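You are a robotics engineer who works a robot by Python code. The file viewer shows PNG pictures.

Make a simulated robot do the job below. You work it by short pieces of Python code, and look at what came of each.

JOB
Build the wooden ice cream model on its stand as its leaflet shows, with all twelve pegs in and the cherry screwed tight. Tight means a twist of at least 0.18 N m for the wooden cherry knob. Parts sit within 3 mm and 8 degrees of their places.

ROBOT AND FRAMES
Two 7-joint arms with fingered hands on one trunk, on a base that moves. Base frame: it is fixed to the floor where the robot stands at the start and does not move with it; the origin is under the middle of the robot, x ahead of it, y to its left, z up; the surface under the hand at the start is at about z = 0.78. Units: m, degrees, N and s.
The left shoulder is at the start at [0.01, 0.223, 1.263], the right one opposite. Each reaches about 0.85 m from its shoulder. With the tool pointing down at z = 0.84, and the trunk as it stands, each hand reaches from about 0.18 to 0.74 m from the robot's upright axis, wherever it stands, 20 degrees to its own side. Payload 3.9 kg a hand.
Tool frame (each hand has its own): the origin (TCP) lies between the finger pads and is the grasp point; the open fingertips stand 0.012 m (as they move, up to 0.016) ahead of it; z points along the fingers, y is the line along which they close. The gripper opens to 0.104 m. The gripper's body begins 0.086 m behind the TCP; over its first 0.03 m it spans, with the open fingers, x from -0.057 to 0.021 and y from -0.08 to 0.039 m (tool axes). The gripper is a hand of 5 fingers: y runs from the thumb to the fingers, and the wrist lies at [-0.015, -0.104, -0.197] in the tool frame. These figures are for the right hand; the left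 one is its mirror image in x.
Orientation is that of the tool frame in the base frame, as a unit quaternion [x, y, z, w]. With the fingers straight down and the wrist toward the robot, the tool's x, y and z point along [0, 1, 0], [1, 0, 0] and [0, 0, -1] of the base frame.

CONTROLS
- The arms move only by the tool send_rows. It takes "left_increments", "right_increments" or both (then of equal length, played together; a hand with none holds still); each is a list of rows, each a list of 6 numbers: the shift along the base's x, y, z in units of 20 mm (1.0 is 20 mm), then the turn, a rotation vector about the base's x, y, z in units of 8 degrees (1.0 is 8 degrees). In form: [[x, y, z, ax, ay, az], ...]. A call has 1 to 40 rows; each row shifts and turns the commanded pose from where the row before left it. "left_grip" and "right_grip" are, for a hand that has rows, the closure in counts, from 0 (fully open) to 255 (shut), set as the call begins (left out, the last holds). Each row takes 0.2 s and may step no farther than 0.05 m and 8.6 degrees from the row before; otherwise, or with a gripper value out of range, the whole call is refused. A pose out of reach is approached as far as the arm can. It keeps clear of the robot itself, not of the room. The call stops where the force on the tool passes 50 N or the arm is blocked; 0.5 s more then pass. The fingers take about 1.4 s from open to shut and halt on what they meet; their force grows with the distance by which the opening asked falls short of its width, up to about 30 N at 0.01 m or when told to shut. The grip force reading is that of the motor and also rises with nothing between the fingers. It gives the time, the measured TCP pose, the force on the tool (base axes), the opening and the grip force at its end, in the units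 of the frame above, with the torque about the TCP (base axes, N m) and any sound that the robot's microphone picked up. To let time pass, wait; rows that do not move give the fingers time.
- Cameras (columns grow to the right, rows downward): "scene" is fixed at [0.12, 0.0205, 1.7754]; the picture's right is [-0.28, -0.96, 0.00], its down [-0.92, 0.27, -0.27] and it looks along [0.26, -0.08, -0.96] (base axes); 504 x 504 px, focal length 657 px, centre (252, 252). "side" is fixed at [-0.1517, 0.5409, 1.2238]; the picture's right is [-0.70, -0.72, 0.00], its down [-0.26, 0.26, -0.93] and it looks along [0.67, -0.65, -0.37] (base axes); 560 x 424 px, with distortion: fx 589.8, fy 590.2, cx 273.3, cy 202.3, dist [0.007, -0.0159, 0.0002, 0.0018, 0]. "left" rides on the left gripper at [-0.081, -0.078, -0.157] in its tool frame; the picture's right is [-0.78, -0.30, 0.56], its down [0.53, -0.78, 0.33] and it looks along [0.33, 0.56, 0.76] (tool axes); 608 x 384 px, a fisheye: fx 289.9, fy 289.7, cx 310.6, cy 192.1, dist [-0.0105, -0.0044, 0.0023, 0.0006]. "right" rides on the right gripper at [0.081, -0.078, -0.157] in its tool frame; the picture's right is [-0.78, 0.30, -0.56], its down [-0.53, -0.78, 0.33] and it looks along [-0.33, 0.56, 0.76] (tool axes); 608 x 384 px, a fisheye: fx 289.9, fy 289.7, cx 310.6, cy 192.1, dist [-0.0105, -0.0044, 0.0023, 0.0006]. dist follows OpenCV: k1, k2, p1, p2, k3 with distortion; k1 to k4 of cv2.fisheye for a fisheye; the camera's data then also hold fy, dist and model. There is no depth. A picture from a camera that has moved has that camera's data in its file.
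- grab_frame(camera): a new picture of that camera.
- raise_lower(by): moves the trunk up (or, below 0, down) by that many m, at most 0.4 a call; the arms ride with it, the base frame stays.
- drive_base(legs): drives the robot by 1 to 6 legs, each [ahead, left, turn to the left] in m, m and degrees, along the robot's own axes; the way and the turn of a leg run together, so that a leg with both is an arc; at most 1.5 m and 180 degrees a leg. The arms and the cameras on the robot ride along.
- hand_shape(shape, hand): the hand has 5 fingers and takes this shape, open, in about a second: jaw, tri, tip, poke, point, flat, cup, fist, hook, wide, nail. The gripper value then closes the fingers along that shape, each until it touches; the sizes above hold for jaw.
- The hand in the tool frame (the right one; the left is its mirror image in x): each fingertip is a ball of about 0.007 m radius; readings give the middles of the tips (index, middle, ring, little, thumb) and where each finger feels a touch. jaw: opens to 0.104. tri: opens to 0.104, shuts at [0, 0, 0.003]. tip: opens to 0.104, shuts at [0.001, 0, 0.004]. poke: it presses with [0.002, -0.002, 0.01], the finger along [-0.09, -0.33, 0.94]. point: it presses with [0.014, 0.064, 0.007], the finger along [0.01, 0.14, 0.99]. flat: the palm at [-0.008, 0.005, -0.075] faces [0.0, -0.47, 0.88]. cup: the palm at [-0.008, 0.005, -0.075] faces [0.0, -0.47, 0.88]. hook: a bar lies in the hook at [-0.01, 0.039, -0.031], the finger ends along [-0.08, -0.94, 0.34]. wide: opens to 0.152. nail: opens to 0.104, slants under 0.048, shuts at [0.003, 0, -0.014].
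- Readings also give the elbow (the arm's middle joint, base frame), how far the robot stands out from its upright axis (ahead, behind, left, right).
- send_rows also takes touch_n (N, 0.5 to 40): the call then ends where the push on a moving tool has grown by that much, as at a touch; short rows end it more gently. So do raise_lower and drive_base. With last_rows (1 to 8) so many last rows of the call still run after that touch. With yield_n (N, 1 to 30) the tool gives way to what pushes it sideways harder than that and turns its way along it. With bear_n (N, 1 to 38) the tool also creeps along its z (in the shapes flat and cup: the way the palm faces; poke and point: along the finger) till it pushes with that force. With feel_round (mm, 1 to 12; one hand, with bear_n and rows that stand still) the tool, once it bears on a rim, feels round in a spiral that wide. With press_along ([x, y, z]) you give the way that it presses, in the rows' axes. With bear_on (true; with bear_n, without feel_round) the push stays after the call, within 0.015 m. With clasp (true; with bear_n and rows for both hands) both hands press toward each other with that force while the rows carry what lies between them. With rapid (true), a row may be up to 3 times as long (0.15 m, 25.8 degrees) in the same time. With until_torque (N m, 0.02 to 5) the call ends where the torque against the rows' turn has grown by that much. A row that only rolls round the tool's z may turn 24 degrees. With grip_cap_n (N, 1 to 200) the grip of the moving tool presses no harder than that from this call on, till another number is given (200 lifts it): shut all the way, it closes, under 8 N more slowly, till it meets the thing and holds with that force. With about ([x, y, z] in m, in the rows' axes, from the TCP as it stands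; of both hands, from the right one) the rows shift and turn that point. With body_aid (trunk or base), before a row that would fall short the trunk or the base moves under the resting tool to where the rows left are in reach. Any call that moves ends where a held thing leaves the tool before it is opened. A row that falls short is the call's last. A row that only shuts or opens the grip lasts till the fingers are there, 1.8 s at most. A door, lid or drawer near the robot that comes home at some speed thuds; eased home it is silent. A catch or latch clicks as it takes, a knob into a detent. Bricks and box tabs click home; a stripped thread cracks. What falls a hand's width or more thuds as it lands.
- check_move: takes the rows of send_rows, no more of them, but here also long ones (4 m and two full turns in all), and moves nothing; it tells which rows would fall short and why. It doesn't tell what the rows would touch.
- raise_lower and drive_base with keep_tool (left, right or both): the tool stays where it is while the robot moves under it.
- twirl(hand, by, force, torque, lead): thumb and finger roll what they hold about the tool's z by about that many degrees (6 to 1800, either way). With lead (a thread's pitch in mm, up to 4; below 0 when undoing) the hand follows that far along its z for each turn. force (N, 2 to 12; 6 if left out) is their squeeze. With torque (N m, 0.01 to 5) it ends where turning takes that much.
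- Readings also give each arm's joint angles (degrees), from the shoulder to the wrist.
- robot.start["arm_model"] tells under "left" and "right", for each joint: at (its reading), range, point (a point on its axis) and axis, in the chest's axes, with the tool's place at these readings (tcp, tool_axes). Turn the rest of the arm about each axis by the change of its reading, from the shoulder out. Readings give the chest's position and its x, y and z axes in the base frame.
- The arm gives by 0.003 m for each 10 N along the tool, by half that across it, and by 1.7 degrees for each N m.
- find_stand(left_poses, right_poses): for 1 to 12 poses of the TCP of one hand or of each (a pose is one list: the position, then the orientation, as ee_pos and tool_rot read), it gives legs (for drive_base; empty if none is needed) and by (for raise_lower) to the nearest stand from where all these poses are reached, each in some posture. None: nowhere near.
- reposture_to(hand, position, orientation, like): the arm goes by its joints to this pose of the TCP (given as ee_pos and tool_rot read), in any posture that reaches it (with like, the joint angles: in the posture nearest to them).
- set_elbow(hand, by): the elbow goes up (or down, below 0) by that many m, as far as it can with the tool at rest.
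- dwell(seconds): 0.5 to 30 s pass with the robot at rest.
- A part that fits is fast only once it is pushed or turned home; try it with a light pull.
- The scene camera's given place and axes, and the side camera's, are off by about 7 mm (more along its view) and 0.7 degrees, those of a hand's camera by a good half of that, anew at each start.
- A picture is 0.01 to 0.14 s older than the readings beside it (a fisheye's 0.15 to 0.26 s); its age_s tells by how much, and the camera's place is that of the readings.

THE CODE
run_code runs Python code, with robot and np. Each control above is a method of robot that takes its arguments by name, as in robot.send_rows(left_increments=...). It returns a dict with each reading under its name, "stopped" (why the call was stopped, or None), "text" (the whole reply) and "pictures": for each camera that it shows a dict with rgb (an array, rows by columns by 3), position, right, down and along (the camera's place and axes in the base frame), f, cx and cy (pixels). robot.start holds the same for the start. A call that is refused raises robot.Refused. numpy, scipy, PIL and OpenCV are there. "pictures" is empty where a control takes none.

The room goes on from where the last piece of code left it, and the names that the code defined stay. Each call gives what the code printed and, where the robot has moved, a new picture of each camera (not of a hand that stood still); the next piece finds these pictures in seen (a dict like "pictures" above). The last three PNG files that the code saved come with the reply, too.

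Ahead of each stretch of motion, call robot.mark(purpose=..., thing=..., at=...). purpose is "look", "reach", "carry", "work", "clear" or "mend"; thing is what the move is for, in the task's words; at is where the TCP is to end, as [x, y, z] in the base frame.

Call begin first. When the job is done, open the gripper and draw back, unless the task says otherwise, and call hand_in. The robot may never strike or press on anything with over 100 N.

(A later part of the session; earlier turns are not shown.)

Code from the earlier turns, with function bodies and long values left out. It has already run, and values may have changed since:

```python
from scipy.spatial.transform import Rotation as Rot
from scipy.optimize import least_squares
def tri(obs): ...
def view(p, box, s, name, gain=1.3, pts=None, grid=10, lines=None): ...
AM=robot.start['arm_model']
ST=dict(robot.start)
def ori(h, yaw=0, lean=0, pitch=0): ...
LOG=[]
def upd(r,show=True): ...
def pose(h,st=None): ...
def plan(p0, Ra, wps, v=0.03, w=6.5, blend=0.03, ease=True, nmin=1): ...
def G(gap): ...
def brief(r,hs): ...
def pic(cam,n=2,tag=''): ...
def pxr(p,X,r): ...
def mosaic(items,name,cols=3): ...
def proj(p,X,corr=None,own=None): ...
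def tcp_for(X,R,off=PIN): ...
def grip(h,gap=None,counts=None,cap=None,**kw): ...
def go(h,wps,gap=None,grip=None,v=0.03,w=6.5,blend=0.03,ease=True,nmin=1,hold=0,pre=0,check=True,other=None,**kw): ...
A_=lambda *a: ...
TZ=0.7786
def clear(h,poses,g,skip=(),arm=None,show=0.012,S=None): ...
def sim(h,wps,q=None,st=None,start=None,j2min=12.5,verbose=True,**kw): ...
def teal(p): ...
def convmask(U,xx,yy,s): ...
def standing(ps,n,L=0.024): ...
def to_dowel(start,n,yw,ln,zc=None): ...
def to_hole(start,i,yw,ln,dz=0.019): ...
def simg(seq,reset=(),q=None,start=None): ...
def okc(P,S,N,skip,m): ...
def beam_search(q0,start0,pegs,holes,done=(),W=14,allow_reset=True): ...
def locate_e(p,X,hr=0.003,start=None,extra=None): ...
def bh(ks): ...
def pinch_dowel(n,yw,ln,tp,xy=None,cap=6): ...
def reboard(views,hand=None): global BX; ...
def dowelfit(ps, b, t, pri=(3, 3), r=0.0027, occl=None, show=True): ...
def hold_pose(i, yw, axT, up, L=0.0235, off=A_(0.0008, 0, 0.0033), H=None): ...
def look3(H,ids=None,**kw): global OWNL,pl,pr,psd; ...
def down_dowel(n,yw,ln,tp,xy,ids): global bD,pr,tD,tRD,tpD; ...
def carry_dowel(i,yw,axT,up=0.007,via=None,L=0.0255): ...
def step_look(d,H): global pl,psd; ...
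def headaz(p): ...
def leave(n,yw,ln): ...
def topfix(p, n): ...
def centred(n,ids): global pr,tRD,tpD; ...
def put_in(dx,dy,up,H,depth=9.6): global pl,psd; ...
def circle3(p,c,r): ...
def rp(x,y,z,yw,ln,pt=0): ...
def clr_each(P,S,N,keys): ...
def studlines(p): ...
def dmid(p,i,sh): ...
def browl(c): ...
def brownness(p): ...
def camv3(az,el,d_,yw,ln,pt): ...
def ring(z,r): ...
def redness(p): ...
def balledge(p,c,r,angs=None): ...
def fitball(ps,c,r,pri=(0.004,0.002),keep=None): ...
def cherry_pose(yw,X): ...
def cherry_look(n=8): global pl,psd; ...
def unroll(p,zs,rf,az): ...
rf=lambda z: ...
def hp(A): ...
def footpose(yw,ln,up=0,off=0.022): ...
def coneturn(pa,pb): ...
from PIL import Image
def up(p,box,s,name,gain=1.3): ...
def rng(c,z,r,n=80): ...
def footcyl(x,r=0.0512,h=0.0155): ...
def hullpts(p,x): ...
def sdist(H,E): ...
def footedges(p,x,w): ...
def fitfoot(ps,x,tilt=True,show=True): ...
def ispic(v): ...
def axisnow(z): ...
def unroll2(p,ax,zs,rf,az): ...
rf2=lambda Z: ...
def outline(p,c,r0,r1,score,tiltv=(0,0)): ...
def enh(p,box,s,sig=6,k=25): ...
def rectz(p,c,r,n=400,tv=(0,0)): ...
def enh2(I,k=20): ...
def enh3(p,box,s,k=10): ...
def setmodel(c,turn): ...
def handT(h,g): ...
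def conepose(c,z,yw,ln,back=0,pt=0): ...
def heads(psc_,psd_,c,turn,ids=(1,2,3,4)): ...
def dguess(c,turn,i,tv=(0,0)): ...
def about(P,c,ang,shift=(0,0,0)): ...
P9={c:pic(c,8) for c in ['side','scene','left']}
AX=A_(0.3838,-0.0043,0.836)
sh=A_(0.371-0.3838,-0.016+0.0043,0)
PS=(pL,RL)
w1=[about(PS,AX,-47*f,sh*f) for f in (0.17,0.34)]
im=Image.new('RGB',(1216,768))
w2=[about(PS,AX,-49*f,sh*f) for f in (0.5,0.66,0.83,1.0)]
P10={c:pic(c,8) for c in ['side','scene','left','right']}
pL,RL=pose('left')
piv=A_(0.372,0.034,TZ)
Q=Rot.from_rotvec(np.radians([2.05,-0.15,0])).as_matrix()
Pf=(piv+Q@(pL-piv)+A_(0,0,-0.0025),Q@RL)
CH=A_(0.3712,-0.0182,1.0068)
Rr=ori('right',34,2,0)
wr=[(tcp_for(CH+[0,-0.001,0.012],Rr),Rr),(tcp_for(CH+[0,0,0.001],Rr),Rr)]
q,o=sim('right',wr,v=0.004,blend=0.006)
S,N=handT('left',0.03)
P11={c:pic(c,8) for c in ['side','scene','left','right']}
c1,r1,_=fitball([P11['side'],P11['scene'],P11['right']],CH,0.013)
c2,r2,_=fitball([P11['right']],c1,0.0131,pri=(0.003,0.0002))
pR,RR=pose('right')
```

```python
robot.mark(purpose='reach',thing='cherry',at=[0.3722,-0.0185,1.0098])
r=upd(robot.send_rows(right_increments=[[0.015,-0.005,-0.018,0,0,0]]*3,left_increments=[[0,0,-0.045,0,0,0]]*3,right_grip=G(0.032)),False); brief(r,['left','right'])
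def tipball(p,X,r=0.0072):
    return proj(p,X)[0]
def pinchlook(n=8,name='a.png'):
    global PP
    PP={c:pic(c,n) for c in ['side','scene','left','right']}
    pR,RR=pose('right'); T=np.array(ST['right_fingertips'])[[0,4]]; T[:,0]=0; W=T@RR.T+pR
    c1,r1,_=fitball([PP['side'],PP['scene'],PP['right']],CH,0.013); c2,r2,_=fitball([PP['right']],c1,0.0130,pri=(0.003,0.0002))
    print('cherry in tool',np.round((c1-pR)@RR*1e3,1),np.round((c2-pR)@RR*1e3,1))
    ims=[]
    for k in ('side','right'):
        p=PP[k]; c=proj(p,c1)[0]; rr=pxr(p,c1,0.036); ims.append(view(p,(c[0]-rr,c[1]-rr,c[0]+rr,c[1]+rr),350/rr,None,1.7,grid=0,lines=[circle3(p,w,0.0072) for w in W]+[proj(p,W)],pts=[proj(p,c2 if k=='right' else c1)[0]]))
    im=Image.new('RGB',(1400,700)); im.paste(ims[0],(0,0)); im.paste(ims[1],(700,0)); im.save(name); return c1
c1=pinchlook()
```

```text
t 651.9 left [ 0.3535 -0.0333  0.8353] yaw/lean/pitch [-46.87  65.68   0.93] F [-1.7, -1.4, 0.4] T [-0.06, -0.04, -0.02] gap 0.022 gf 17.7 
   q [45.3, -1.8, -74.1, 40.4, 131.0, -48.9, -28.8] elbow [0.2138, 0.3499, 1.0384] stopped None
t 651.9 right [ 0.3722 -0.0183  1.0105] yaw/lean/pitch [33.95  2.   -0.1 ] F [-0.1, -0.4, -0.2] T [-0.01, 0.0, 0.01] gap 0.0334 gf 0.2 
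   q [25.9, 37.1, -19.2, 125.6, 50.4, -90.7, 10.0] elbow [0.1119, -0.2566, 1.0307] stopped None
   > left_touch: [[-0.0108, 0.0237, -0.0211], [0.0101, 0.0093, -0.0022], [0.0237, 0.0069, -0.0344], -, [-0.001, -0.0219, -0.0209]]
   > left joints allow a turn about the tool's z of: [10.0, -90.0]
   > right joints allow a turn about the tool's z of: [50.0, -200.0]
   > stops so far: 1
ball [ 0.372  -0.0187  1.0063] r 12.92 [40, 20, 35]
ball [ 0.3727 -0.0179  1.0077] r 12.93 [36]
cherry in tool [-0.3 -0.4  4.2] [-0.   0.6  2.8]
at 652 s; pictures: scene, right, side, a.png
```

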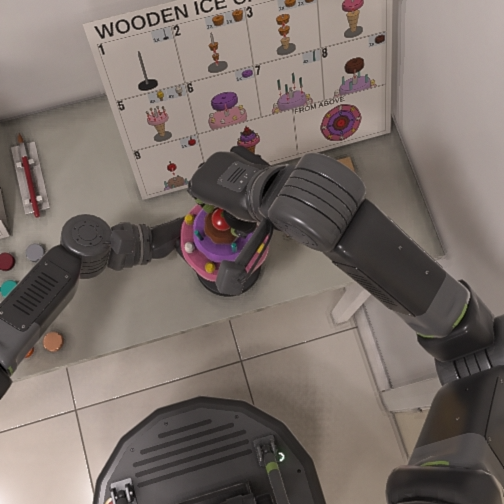

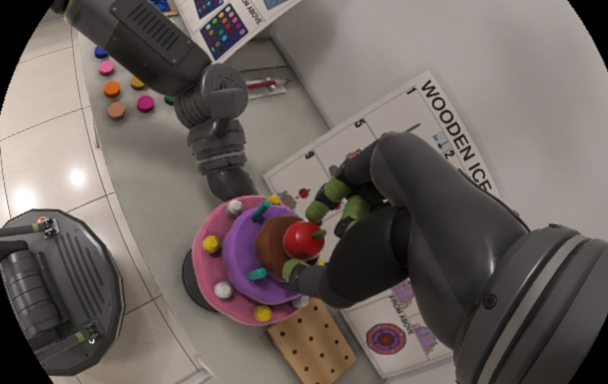

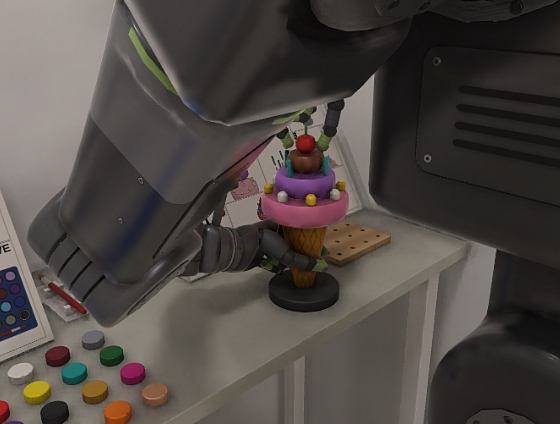

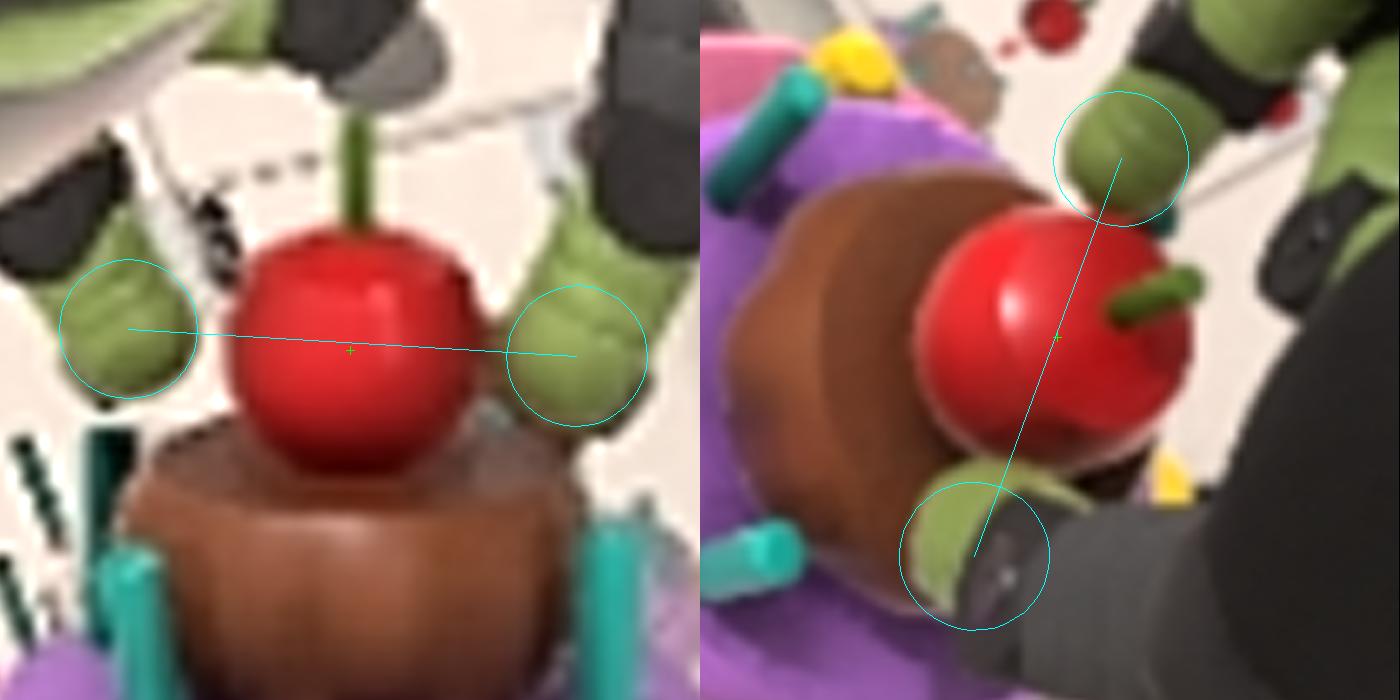

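```python
robot.mark(purpose='reach',thing='cherry',at=[float(v) for v in pose('right')[0]])
r=grip('right',gap=0.012,cap=22); brief(r,['left'])
c1=pinchlook()
```

```text
t 653.0 right [ 0.3699 -0.0145  1.0094] yaw/lean/pitch [34.15  2.1  -0.05] F [-1.6, 4.2, 0.3] T [0.06, 0.0, 0.1] gap 0.0221 gf 22.1 
   q [25.7, 37.0, -19.3, 125.7, 50.4, -90.5, 10.0] elbow [0.1089, -0.2571, 1.0287] stopped None
   > left_mean force: [-1.54, -1.49, 0.38]
   > left_touch: [[-0.0118, 0.0234, -0.0221], [0.0099, 0.0108, -0.0022], [0.0229, 0.007, -0.0354], -, [-0.0016, -0.0214, -0.0212]]
   > right_mean force: [-0.5, 0.15, -0.33]
   > right_touch: [[0.0009, 0.0128, 0.001], -, -, -, [-0.0041, -0.0134, 0.0009]]
   > right joints allow a turn about the tool's z of: [50.0, -200.0]
   > stops so far: 1
   tips [[0.0021, 0.0137, 0.0017], [-0.0091, -0.0039, -0.0521], [-0.0249, -0.0072, -0.0606], [-0.0361, -0.0076, -0.0663], [-0.0036, -0.0151, 0.0017]]
t 653.0 left [ 0.3545 -0.0316  0.8331] yaw/lean/pitch [-46.92  65.41   0.93] F [-0.6, -1.9, 1.1] T [0.05, -0.07, -0.09] gap 0.0211 gf 18.0 
   q [45.5, -1.9, -74.1, 40.1, 130.9, -49.0, -28.7] elbow [0.2139, 0.3513, 1.0354] stopped None
   > left_mean force: [-1.54, -1.49, 0.38]
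   > left_touch: [[-0.0118, 0.0234, -0.0221], [0.0099, 0.0108, -0.0022], [0.0229, 0.007, -0.0354], -, [-0.0016, -0.0214, -0.0212]]
   > right_mean force: [-0.5, 0.15, -0.33]
   > right_touch: [[0.0009, 0.0128, 0.001], -, -, -, [-0.0041, -0.0134, 0.0009]]
   > right joints allow a turn about the tool's z of: [50.0, -200.0]
   > stops so far: 1
ball [ 0.3751 -0.0204  1.0056] r 12.61 [40, 10, 2]
ball [ 0.3772 -0.0245  1.0076] r 12.99 [4]
cherry in tool [-7.9  1.   3.5] [-12.5   0.4   1.4]
at 655 s; pictures: scene, right, left, side, a.png
```

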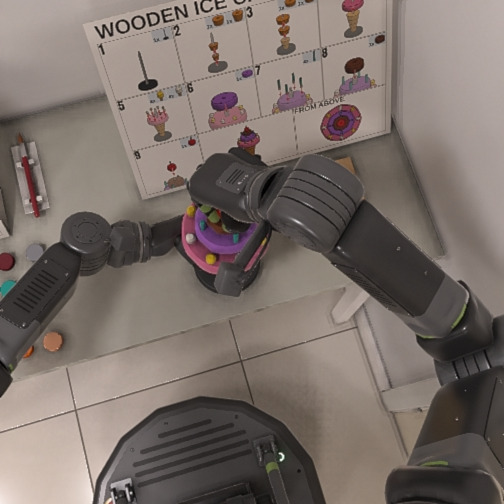

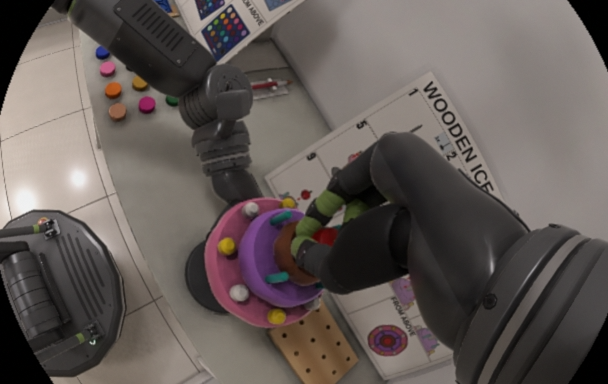

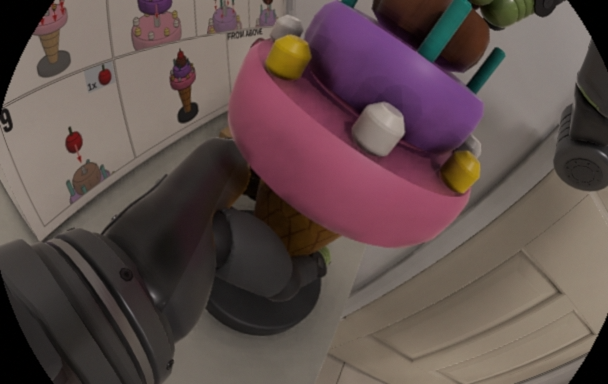

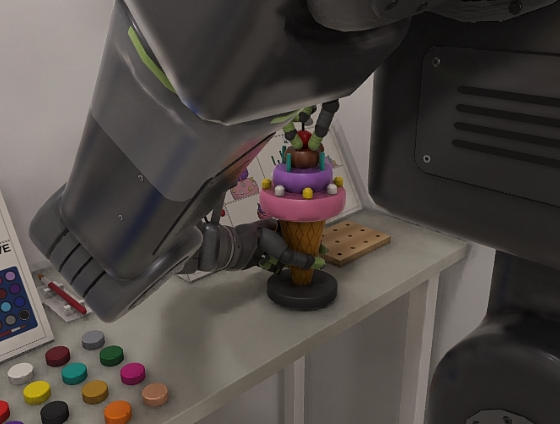

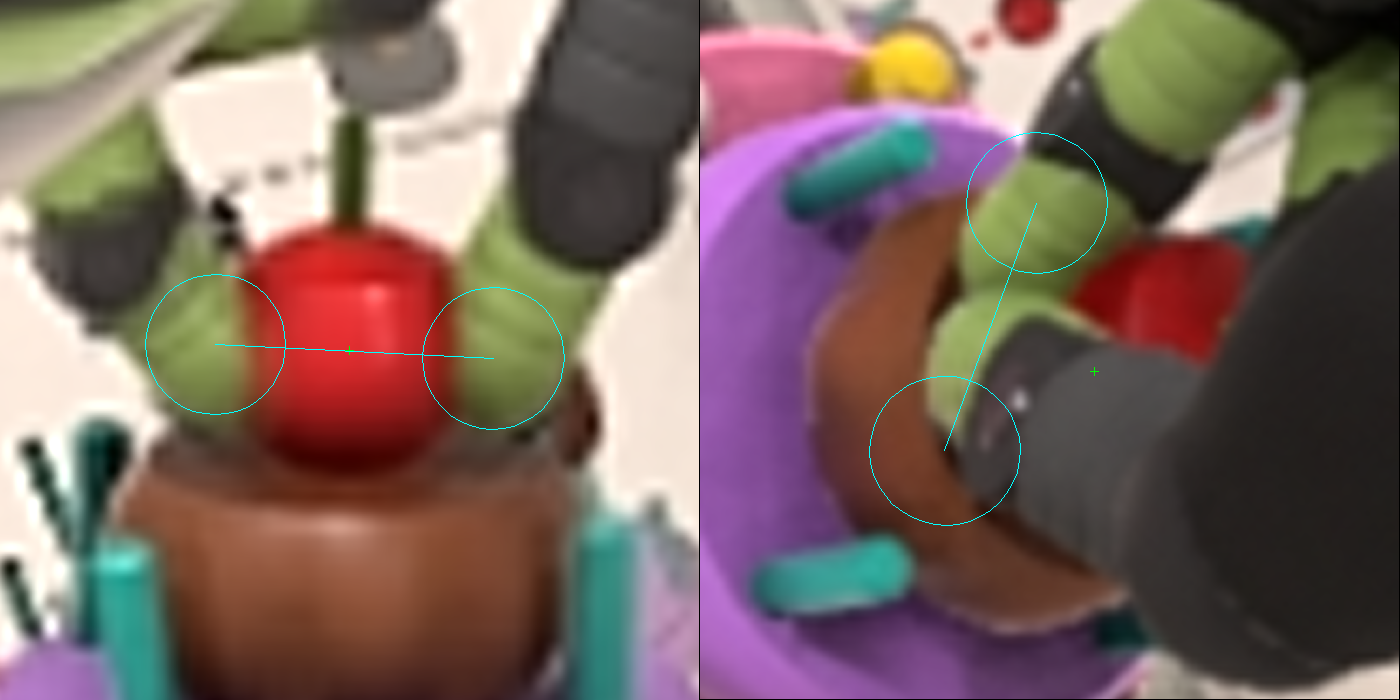

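```python
P12={c:pic(c,8) for c in ['side','scene','left','right']}
xf=fitfoot([P12['side'],P12['scene']],[0.372,-0.017,0.02,-0.03],show=False)
view(P12['side'],(225,110,385,320),5.5,'a.png',1.7); view(P12['scene'],(165,180,285,310),7,'b.png',1.5); view(P12['right'],(180,160,380,340),5,'c.png',1.7)
print([(L['t'],L.get('strokes'),L.get('fingers rolled')) for L in LOG if L.get('fingers rolled')])
```

```text
foot [ 0.373 -0.016] tilt [-2.5   0.02] [(67, 0.47), (32, 0.21)]
[(472.2, 10, 359.0), (535.5, 26, 1010.0), (602.1, 5, 166.0)]
at 655 s; pictures: a.png, b.png, c.png
```

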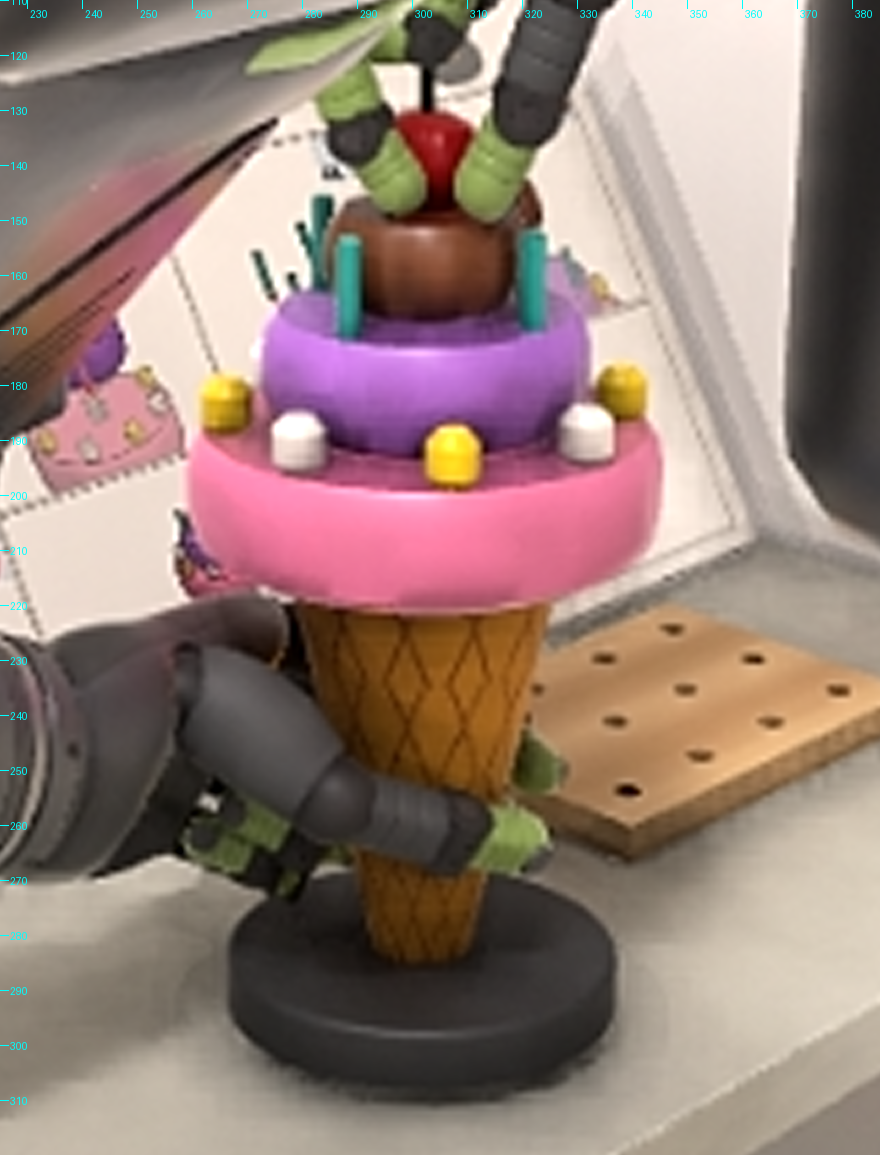

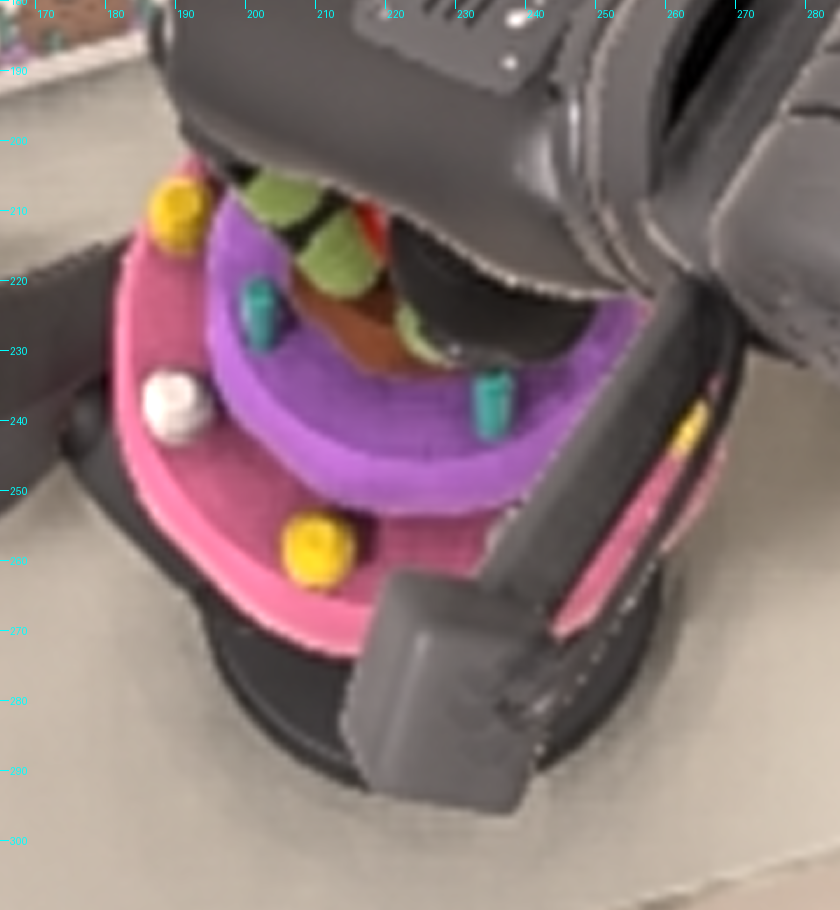

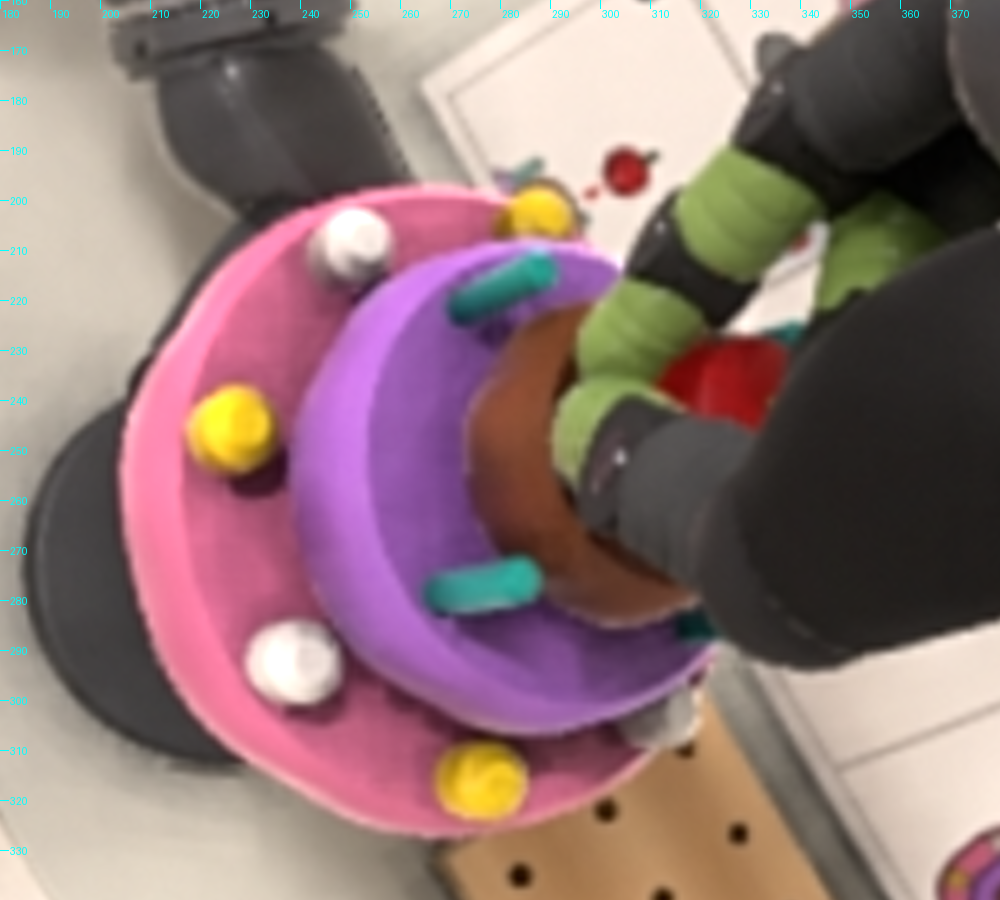

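```python
S_=[(266,183),(279.5,190),(307.3,192.8)]; C_=[(190.6,210.5),(190,238),(210.5,258.5)]
HH=np.array([tri([(P12['side'],np.array(a)),(P12['scene'],np.array(b))])[0] for a,b in zip(S_,C_)]); print(HH)
f=least_squares(lambda x:np.concatenate([HH[:,0]-x[0]-0.0502*np.cos(np.radians(x[2]+45*np.arange(1,4))),HH[:,1]-x[1]-0.0502*np.sin(np.radians(x[2]+45*np.arange(1,4)))])*1e3,[0.38,-0.025,10],x_scale=[1e-3,1e-3,1]); print(f.x,f.fun)
xf=fitfoot([P12['side'],P12['scene'],P12['right']],[0.373,-0.016,0.04,-0.04])
setmodel((0.373,-0.017),10); CH0=A_(0.373,-0.017,1.0068)
lo,hi=np.array(AM['right']['range']).T
for ln in (58,64,70):
  for yw in (30,15,0,-15,-30):
    Q=ori('right',yw,ln,0); P=(tcp_for(CH0,Q),Q); q,o=sim('right',[rp(0.36,-0.05,1.05,(25+yw)/2,ln/2),P],verbose=False)
    print(yw,ln,np.round(q),'margin',int(np.minimum(q-lo,hi-q).min()),'edge %.3f'%o[-1][2],'wrist y %.2f'%o[-1][1][5][1],end=' '); clear('right',[P],0.023,skip=('cherry','stem'),arm=[o[-1]],show=0.012)
```

```text
[[0.4125 0.0162 0.9493]
 [0.3751 0.0267 0.9514]
 [0.3411 0.0086 0.9515]]
[ 0.3805 -0.023   6.0924] [ 0.4141 -0.0613 -0.3528  0.1108 -0.1727  0.062 ]
foot [ 0.373  -0.0161] tilt [-2.56 -0.06] [(67, 0.44), (34, 0.24), (51, 0.52)]
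30 58 [ 18.  29.   1.  95.  91. -89.   6.] margin 26 edge -0.294 wrist y -0.22    clear: [('brown', 3.7, 'ttip', 0), ('d0', 11.4, 'itip', 0), ('d2', 11.5, 'ttip', 0)]
15 58 [  9.  26.   8. 107.  82. -80.  16.] margin 35 edge -0.283 wrist y -0.22    clear: [('brown', 3.7, 'ttip', 0), ('d2', 9.8, 'ttip', 0), ('d0', 10.0, 'itip', 0)]
0 58 [  1.  22.  12. 118.  70. -72.  27.] margin 25 edge -0.260 wrist y -0.20    clear: [('brown', 3.7, 'ttip', 0), ('d3', 9.8, 'curled', 0), ('d2', 9.9, 'ttip', 0), ('d0', 10.4, 'itip', 0)]
-15 58 [ -6.  16.  12. 128.  53. -66.  40.] margin 16 edge -0.226 wrist y -0.16    clear: [('brown', 3.7, 'ttip', 0), ('d3', 10.1, 'curled', 0), ('d2', 11.7, 'ttip', 0)]
-30 58 [-12.  12.   7. 135.  30. -60.  57.] margin 8 edge -0.203 wrist y -0.12    clear: [('brown', 3.7, 'ttip', 0)]
30 64 [ 18.  27.   2.  91.  95. -89.   5.] margin 25 edge -0.287 wrist y -0.23    clear: [('brown', 3.6, 'ttip', 0), ('d0', 11.4, 'itip', 0), ('d2', 11.4, 'ttip', 0)]
15 64 [  8.  25.   9. 104.  87. -80.  15.] margin 35 edge -0.275 wrist y -0.22    clear: [('brown', 3.6, 'ttip', 0), ('d2', 9.8, 'ttip', 0), ('d0', 10.0, 'itip', 0), ('d3', 11.5, 'curled', 0)]
0 64 [ -1.  20.  14. 115.  75. -71.  25.] margin 28 edge -0.250 wrist y -0.20    clear: [('brown', 3.6, 'ttip', 0), ('d3', 6.8, 'curled', 0), ('d2', 9.8, 'ttip', 0), ('d0', 10.3, 'itip', 0)]
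-15 64 [ -8.  13.  14. 125.  59. -63.  36.] margin 18 edge -0.213 wrist y -0.17    clear: [('brown', 3.6, 'ttip', 0), ('d3', 7.1, 'curled', 0), ('d2', 11.6, 'ttip', 0)]
-30 64 [-15.  12.   8. 133.  36. -52.  55.] margin 10 edge -0.203 wrist y -0.13    clear: [('brown', 3.6, 'ttip', 0)]
30 70 [ 18.  26.   3.  88.  98. -90.   5.] margin 24 edge -0.279 wrist y -0.24    clear: [('brown', 3.5, 'ttip', 0), ('d0', 11.4, 'itip', 0), ('d2', 11.4, 'ttip', 0)]
15 70 [  8.  23.  10. 101.  91. -80.  13.] margin 35 edge -0.266 wrist y -0.23    clear: [('brown', 3.5, 'ttip', 0), ('d2', 9.7, 'ttip', 0), ('d3', 9.8, 'curled', 0), ('d0', 10.0, 'itip', 0)]
0 70 [ -1.  18.  15. 112.  80. -70.  22.] margin 31 edge -0.238 wrist y -0.21    clear: [('brown', 3.5, 'ttip', 0), ('d3', 4.6, 'curled', 0), ('d2', 9.8, 'ttip', 0), ('d0', 10.3, 'itip', 0)]
-15 70 [ -9.  13.  15. 123.  66. -59.  32.] margin 21 edge -0.209 wrist y -0.18    clear: [('brown', 3.5, 'ttip', 0), ('d3', 4.7, 'curled', 0), ('d2', 11.6, 'ttip', 0)]
-30 70 [-17.  12.   8. 131.  42. -45.  52.] margin 13 edge -0.204 wrist y -0.13    clear: [('brown', 3.5, 'ttip', 0), ('d3', 10.2, 'curled', 0)]
at 655 s; pictures: a.png
```

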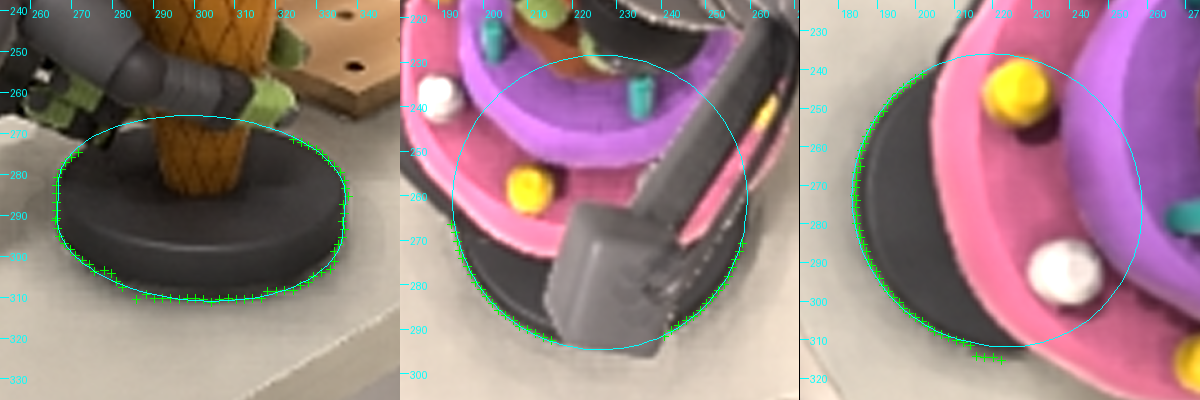

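```python
pR,RR=pose('right'); Pe=(pR+A_(-0.0085,0.0095,0.002),RR)
robot.mark(purpose='mend',thing='stand, tilted when the cherry slid out of the pinch: let it settle',at=[float(v) for v in Pe[0]])
r=go('right',[Pe],nmin=10); brief(r,['left']); print(r['right_fingertips'])
P13={c:pic(c,8) for c in ['side','scene','left','right']}
xf=fitfoot([P13['side'],P13['scene']],[0.372,-0.016,0,0],show=False)
hh=heads(P13['scene'],P13['side'],(0.373,-0.017),7,ids=(1,2,3))
view(P13['side'],(225,110,385,320),5.5,'a.png',1.7)
```

```text
t 655.6 right [ 0.3702 -0.0125  1.0103] yaw/lean/pitch [34.56  2.21 -0.26] F [-1.5, 2.1, -0.8] T [-0.04, 0.01, -0.02] gap 0.0119 gf 0.0 
   q [25.9, 36.8, -19.2, 125.8, 50.7, -90.6, 10.0] elbow [0.1103, -0.256, 1.0304] stopped stopped in row 1 (right hand): the held thing left the tool; the commanded pose is now the measured one
   > left_touch: [[-0.0116, 0.0251, -0.0233], [0.0103, 0.0094, -0.0017], [0.0244, 0.0057, -0.0356], -, [0.0004, -0.021, -0.0212]]
   > right_touch: [[-0.0046, 0.0144, 0.0037], -, -, -, [-0.0016, -0.0094, 0.0028]]
   > right joints allow a turn about the tool's z of: [50.0, -200.0]
   > stops so far: 1
   > stopped in row 1 (right hand): the held thing left the tool; the commanded pose is now the measured one
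t 655.6 left [ 0.3555 -0.0309  0.8333] yaw/lean/pitch [-47.07  65.18   1.77] F [1.0, -0.4, 0.2] T [-0.02, -0.01, 0.06] gap 0.0202 gf 17.9 
   q [45.9, -2.4, -74.3, 39.0, 130.7, -49.4, -28.2] elbow [0.2143, 0.3499, 1.0402] stopped stopped in row 1 (right hand): the held thing left the tool; the commanded pose is now the measured one
   > left_touch: [[-0.0116, 0.0251, -0.0233], [0.0103, 0.0094, -0.0017], [0.0244, 0.0057, -0.0356], -, [0.0004, -0.021, -0.0212]]
   > right_touch: [[-0.0046, 0.0144, 0.0037], -, -, -, [-0.0016, -0.0094, 0.0028]]
   > right joints allow a turn about the tool's z of: [50.0, -200.0]
   > stops so far: 1
   > stopped in row 1 (right hand): the held thing left the tool; the commanded pose is now the measured one
[[0.0007, 0.0184, 0.0056], [-0.0086, -0.0039, -0.0469], [-0.0251, -0.0072, -0.0556], [-0.0365, -0.009, -0.0611], [0.0008, -0.0144, 0.0031]]
foot [ 0.373  -0.0159] tilt [ 0.91 -0.4 ] [(67, 0.22), (32, 0.13)]
ring centre [ 0.3805 -0.0185] turn 7.9 res [ 3.4 -0.7 -2.7  1.  -1.4  0.5]
at 656 s; pictures: scene, right, side, a.png
```

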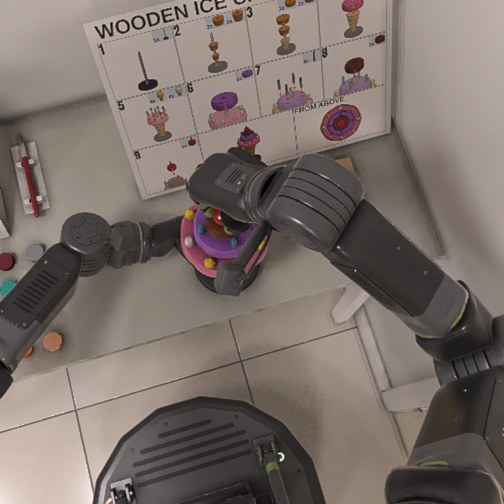

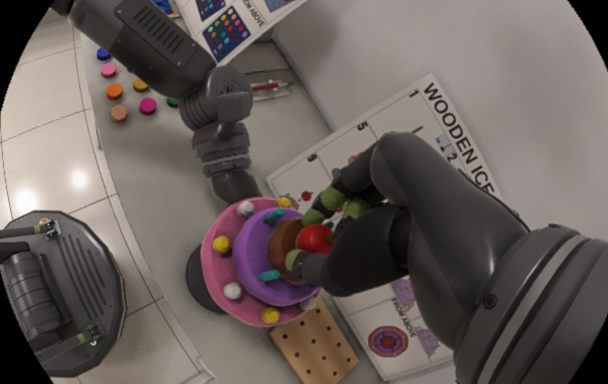

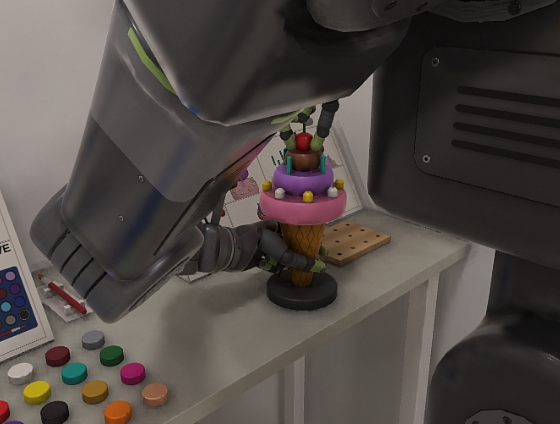

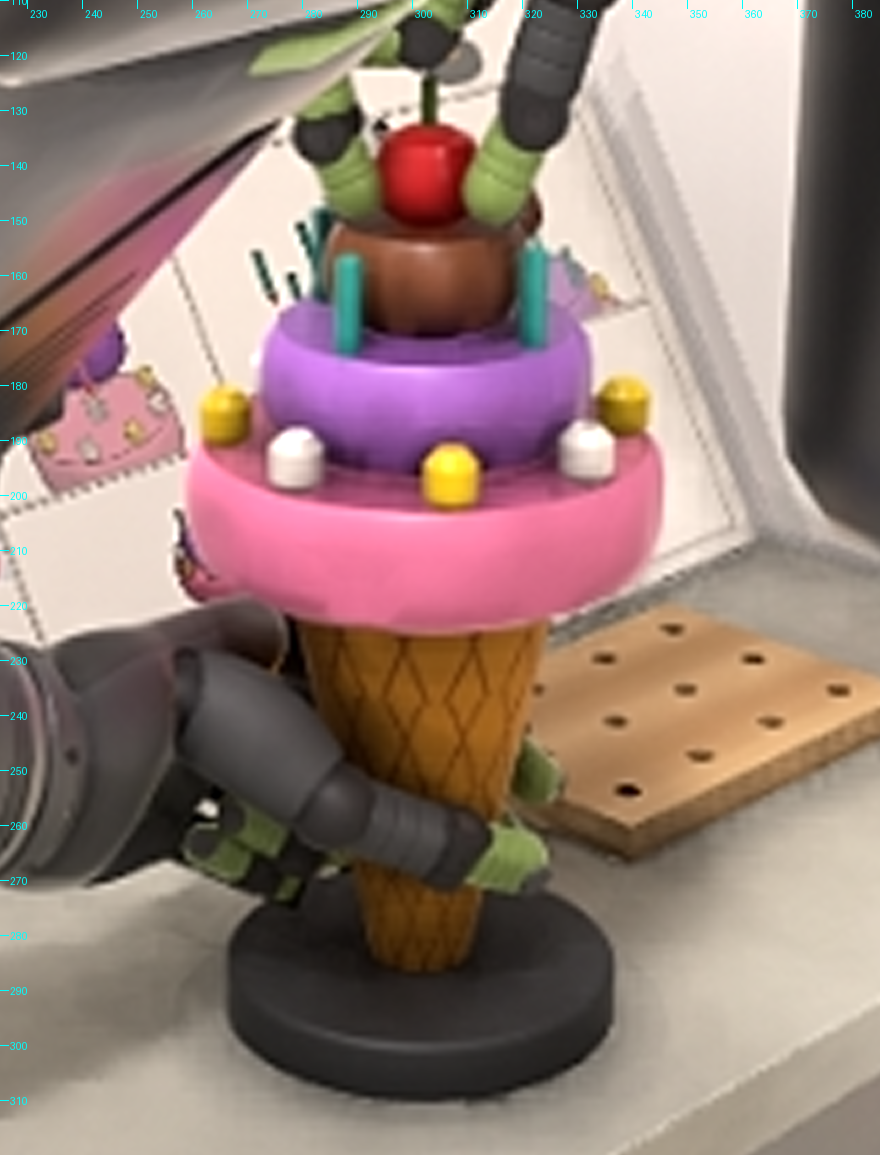

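```python
pR,RR=pose('right'); Pe=(pR+A_(-0.005,0.0055,0.001),RR)
robot.mark(purpose='mend',thing='stand, tilted when the cherry slid out of the pinch: let it settle',at=[float(v) for v in Pe[0]])
r=go('right',[Pe],nmin=6); print(r['right_fingertips'])
P13={c:pic(c,8) for c in ['side','scene','left','right']}
xf=fitfoot([P13['side'],P13['scene']],[0.372,-0.016,0,0],show=False)
c1,r1,_=fitball([P13['side'],P13['right']],A_(0.3745,-0.017,1.0065),0.013)
view(P13['side'],(225,110,385,320),5.5,'a.png',1.7)
```

```text
t 658.2 right [ 0.3654 -0.0099  1.0125] yaw/lean/pitch [34.46  2.16 -0.16] F [-1.7, 2.0, 0.8] T [-0.02, -0.03, 0.07] gap 0.0092 gf 0.0 
   q [25.8, 36.6, -19.7, 127.0, 50.0, -91.1, 11.2] elbow [0.1094, -0.2534, 1.0293] stopped None
   > left_touch: [[-0.0124, 0.0246, -0.0243], [0.0103, 0.0101, -0.0029], [0.0243, 0.006, -0.0367], -, [0.0001, -0.0208, -0.0216]]
   > right_touch: [[-0.0036, 0.0075, 0.0012], -, -, -, -]
   > right joints allow a turn about the tool's z of: [50.0, -200.0]
   > stops so far: 1
[[0.0014, 0.0085, 0.0032], [-0.0086, -0.0039, -0.0469], [-0.0251, -0.0072, -0.0556], [-0.0365, -0.009, -0.0611], [-0.0006, -0.01, 0.0025]]
foot [ 0.373  -0.0159] tilt [ 0.89 -0.92] [(66, 0.23), (30, 0.12)]
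ball [ 0.3715 -0.0137  1.0087] r 14.14 [12, 8]
at 658 s; pictures: scene, right, side, a.png
```

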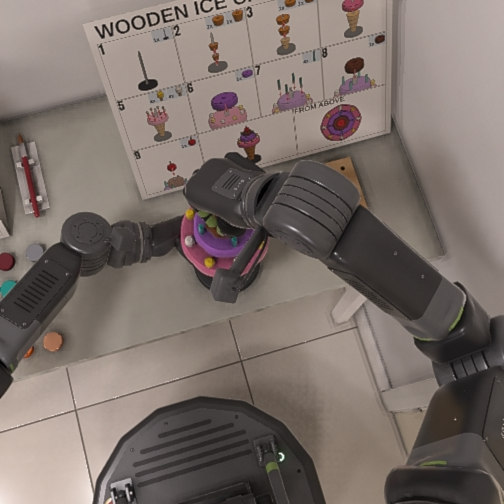

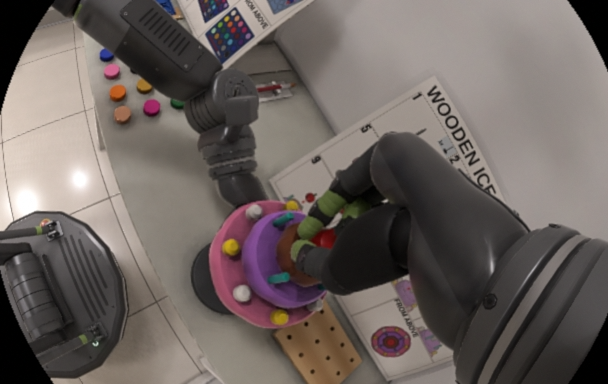

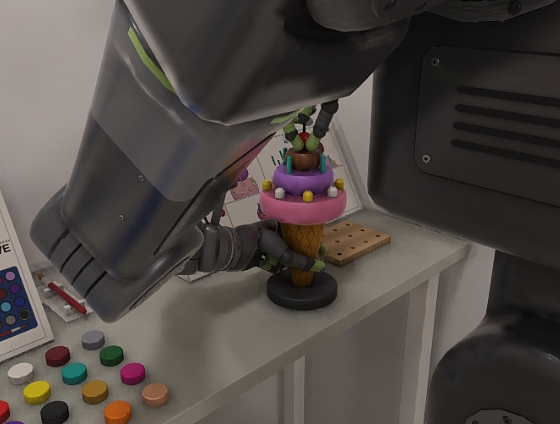

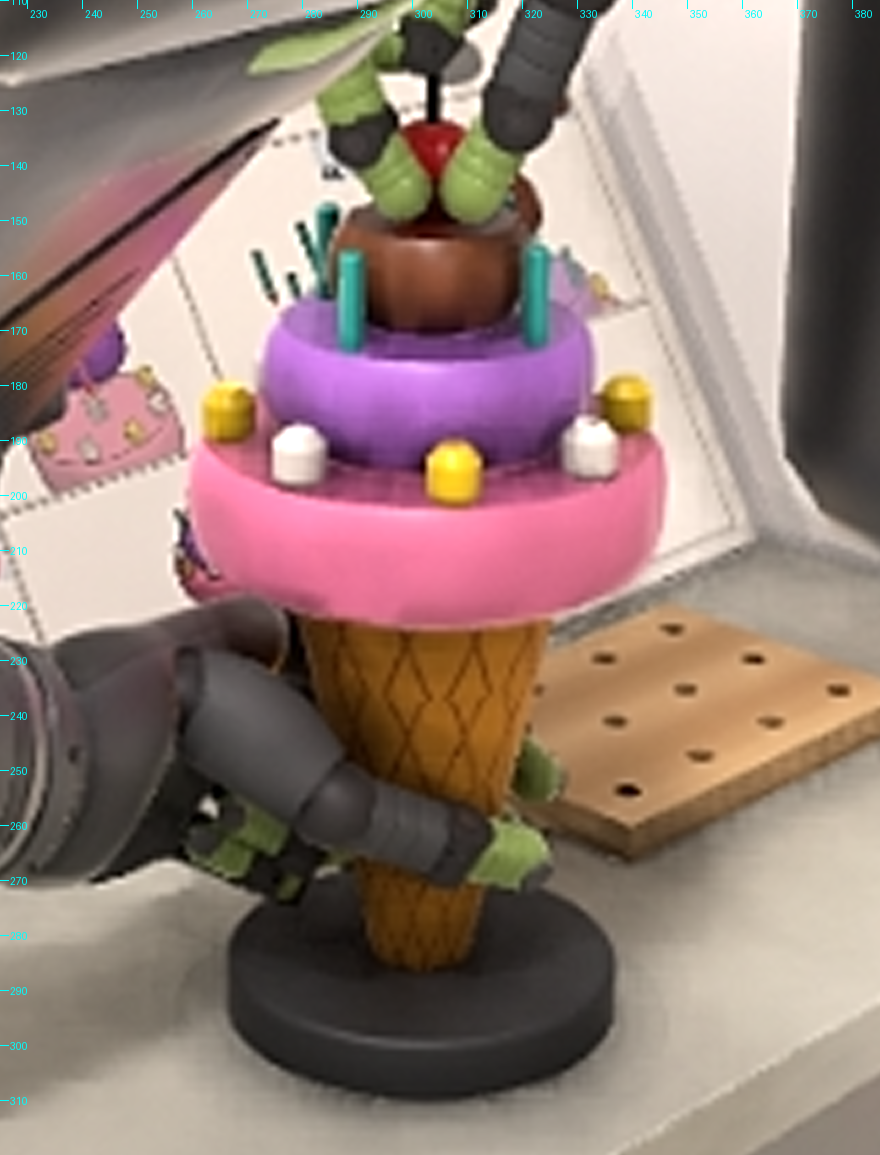

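```python
pR,RR=pose('right'); Pe=(pR+A_(-0.005,0.006,0.001),RR)
robot.mark(purpose='mend',thing='stand, tilted when the cherry slid out of the pinch: let it settle',at=[float(v) for v in Pe[0]])
r=go('right',[Pe],nmin=6,gap=0.014); print(r['right_fingertips'],r.get('right_touch')); brief(r,['left'])
P13={c:pic(c,8) for c in ['side','scene','left','right']}
xf=fitfoot([P13['side'],P13['scene']],[0.372,-0.016,0,0],show=False)
S_=None
hh=heads(P13['scene'],P13['side'],(0.374,-0.017),7,ids=(1,2,3))
view(P13['side'],(225,110,385,320),5.5,'a.png',1.7)
```

```text
t 660.0 right [ 0.3605 -0.0056  1.0111] yaw/lean/pitch [34.3   2.16 -0.16] F [0.5, 0.7, 0.4] T [0.04, 0.02, 0.04] gap 0.0135 gf 0.0 
   q [25.9, 36.2, -20.3, 128.0, 49.5, -91.8, 12.2] elbow [0.1087, -0.2517, 1.0283] stopped None
   > left_touch: [[-0.0121, 0.0239, -0.0229], [0.0102, 0.0094, -0.0033], [0.0237, 0.0062, -0.0362], -, [0.0, -0.0214, -0.0225]]
   > right joints allow a turn about the tool's z of: [50.0, -210.0]
   > stops so far: 1
[[-0.0007, 0.0145, 0.0045], [-0.0086, -0.0039, -0.0469], [-0.0251, -0.0072, -0.0556], [-0.0365, -0.009, -0.0611], [-0.0009, -0.0149, 0.0041]] None
t 660.0 left [ 0.3551 -0.0313  0.8327] yaw/lean/pitch [-46.76  65.38   1.16] F [-2.0, 2.6, -2.0] T [-0.19, -0.09, 0.13] gap 0.0217 gf 18.3 
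   q [45.5, -2.2, -74.0, 39.4, 130.8, -49.2, -28.9] elbow [0.2129, 0.3516, 1.0388] stopped None
   > left_touch: [[-0.0121, 0.0239, -0.0229], [0.0102, 0.0094, -0.0033], [0.0237, 0.0062, -0.0362], -, [0.0, -0.0214, -0.0225]]
   > right joints allow a turn about the tool's z of: [50.0, -210.0]
   > stops so far: 1
foot [ 0.3727 -0.0159] tilt [-0.2   0.49] [(67, 0.22), (33, 0.27)]
ring centre [ 0.3746 -0.0177] turn 3.8 res [ 2.8 -1.1 -1.8 -0.2  0.2 -0.1]
at 663 s; pictures: scene, right, side, a.png
```

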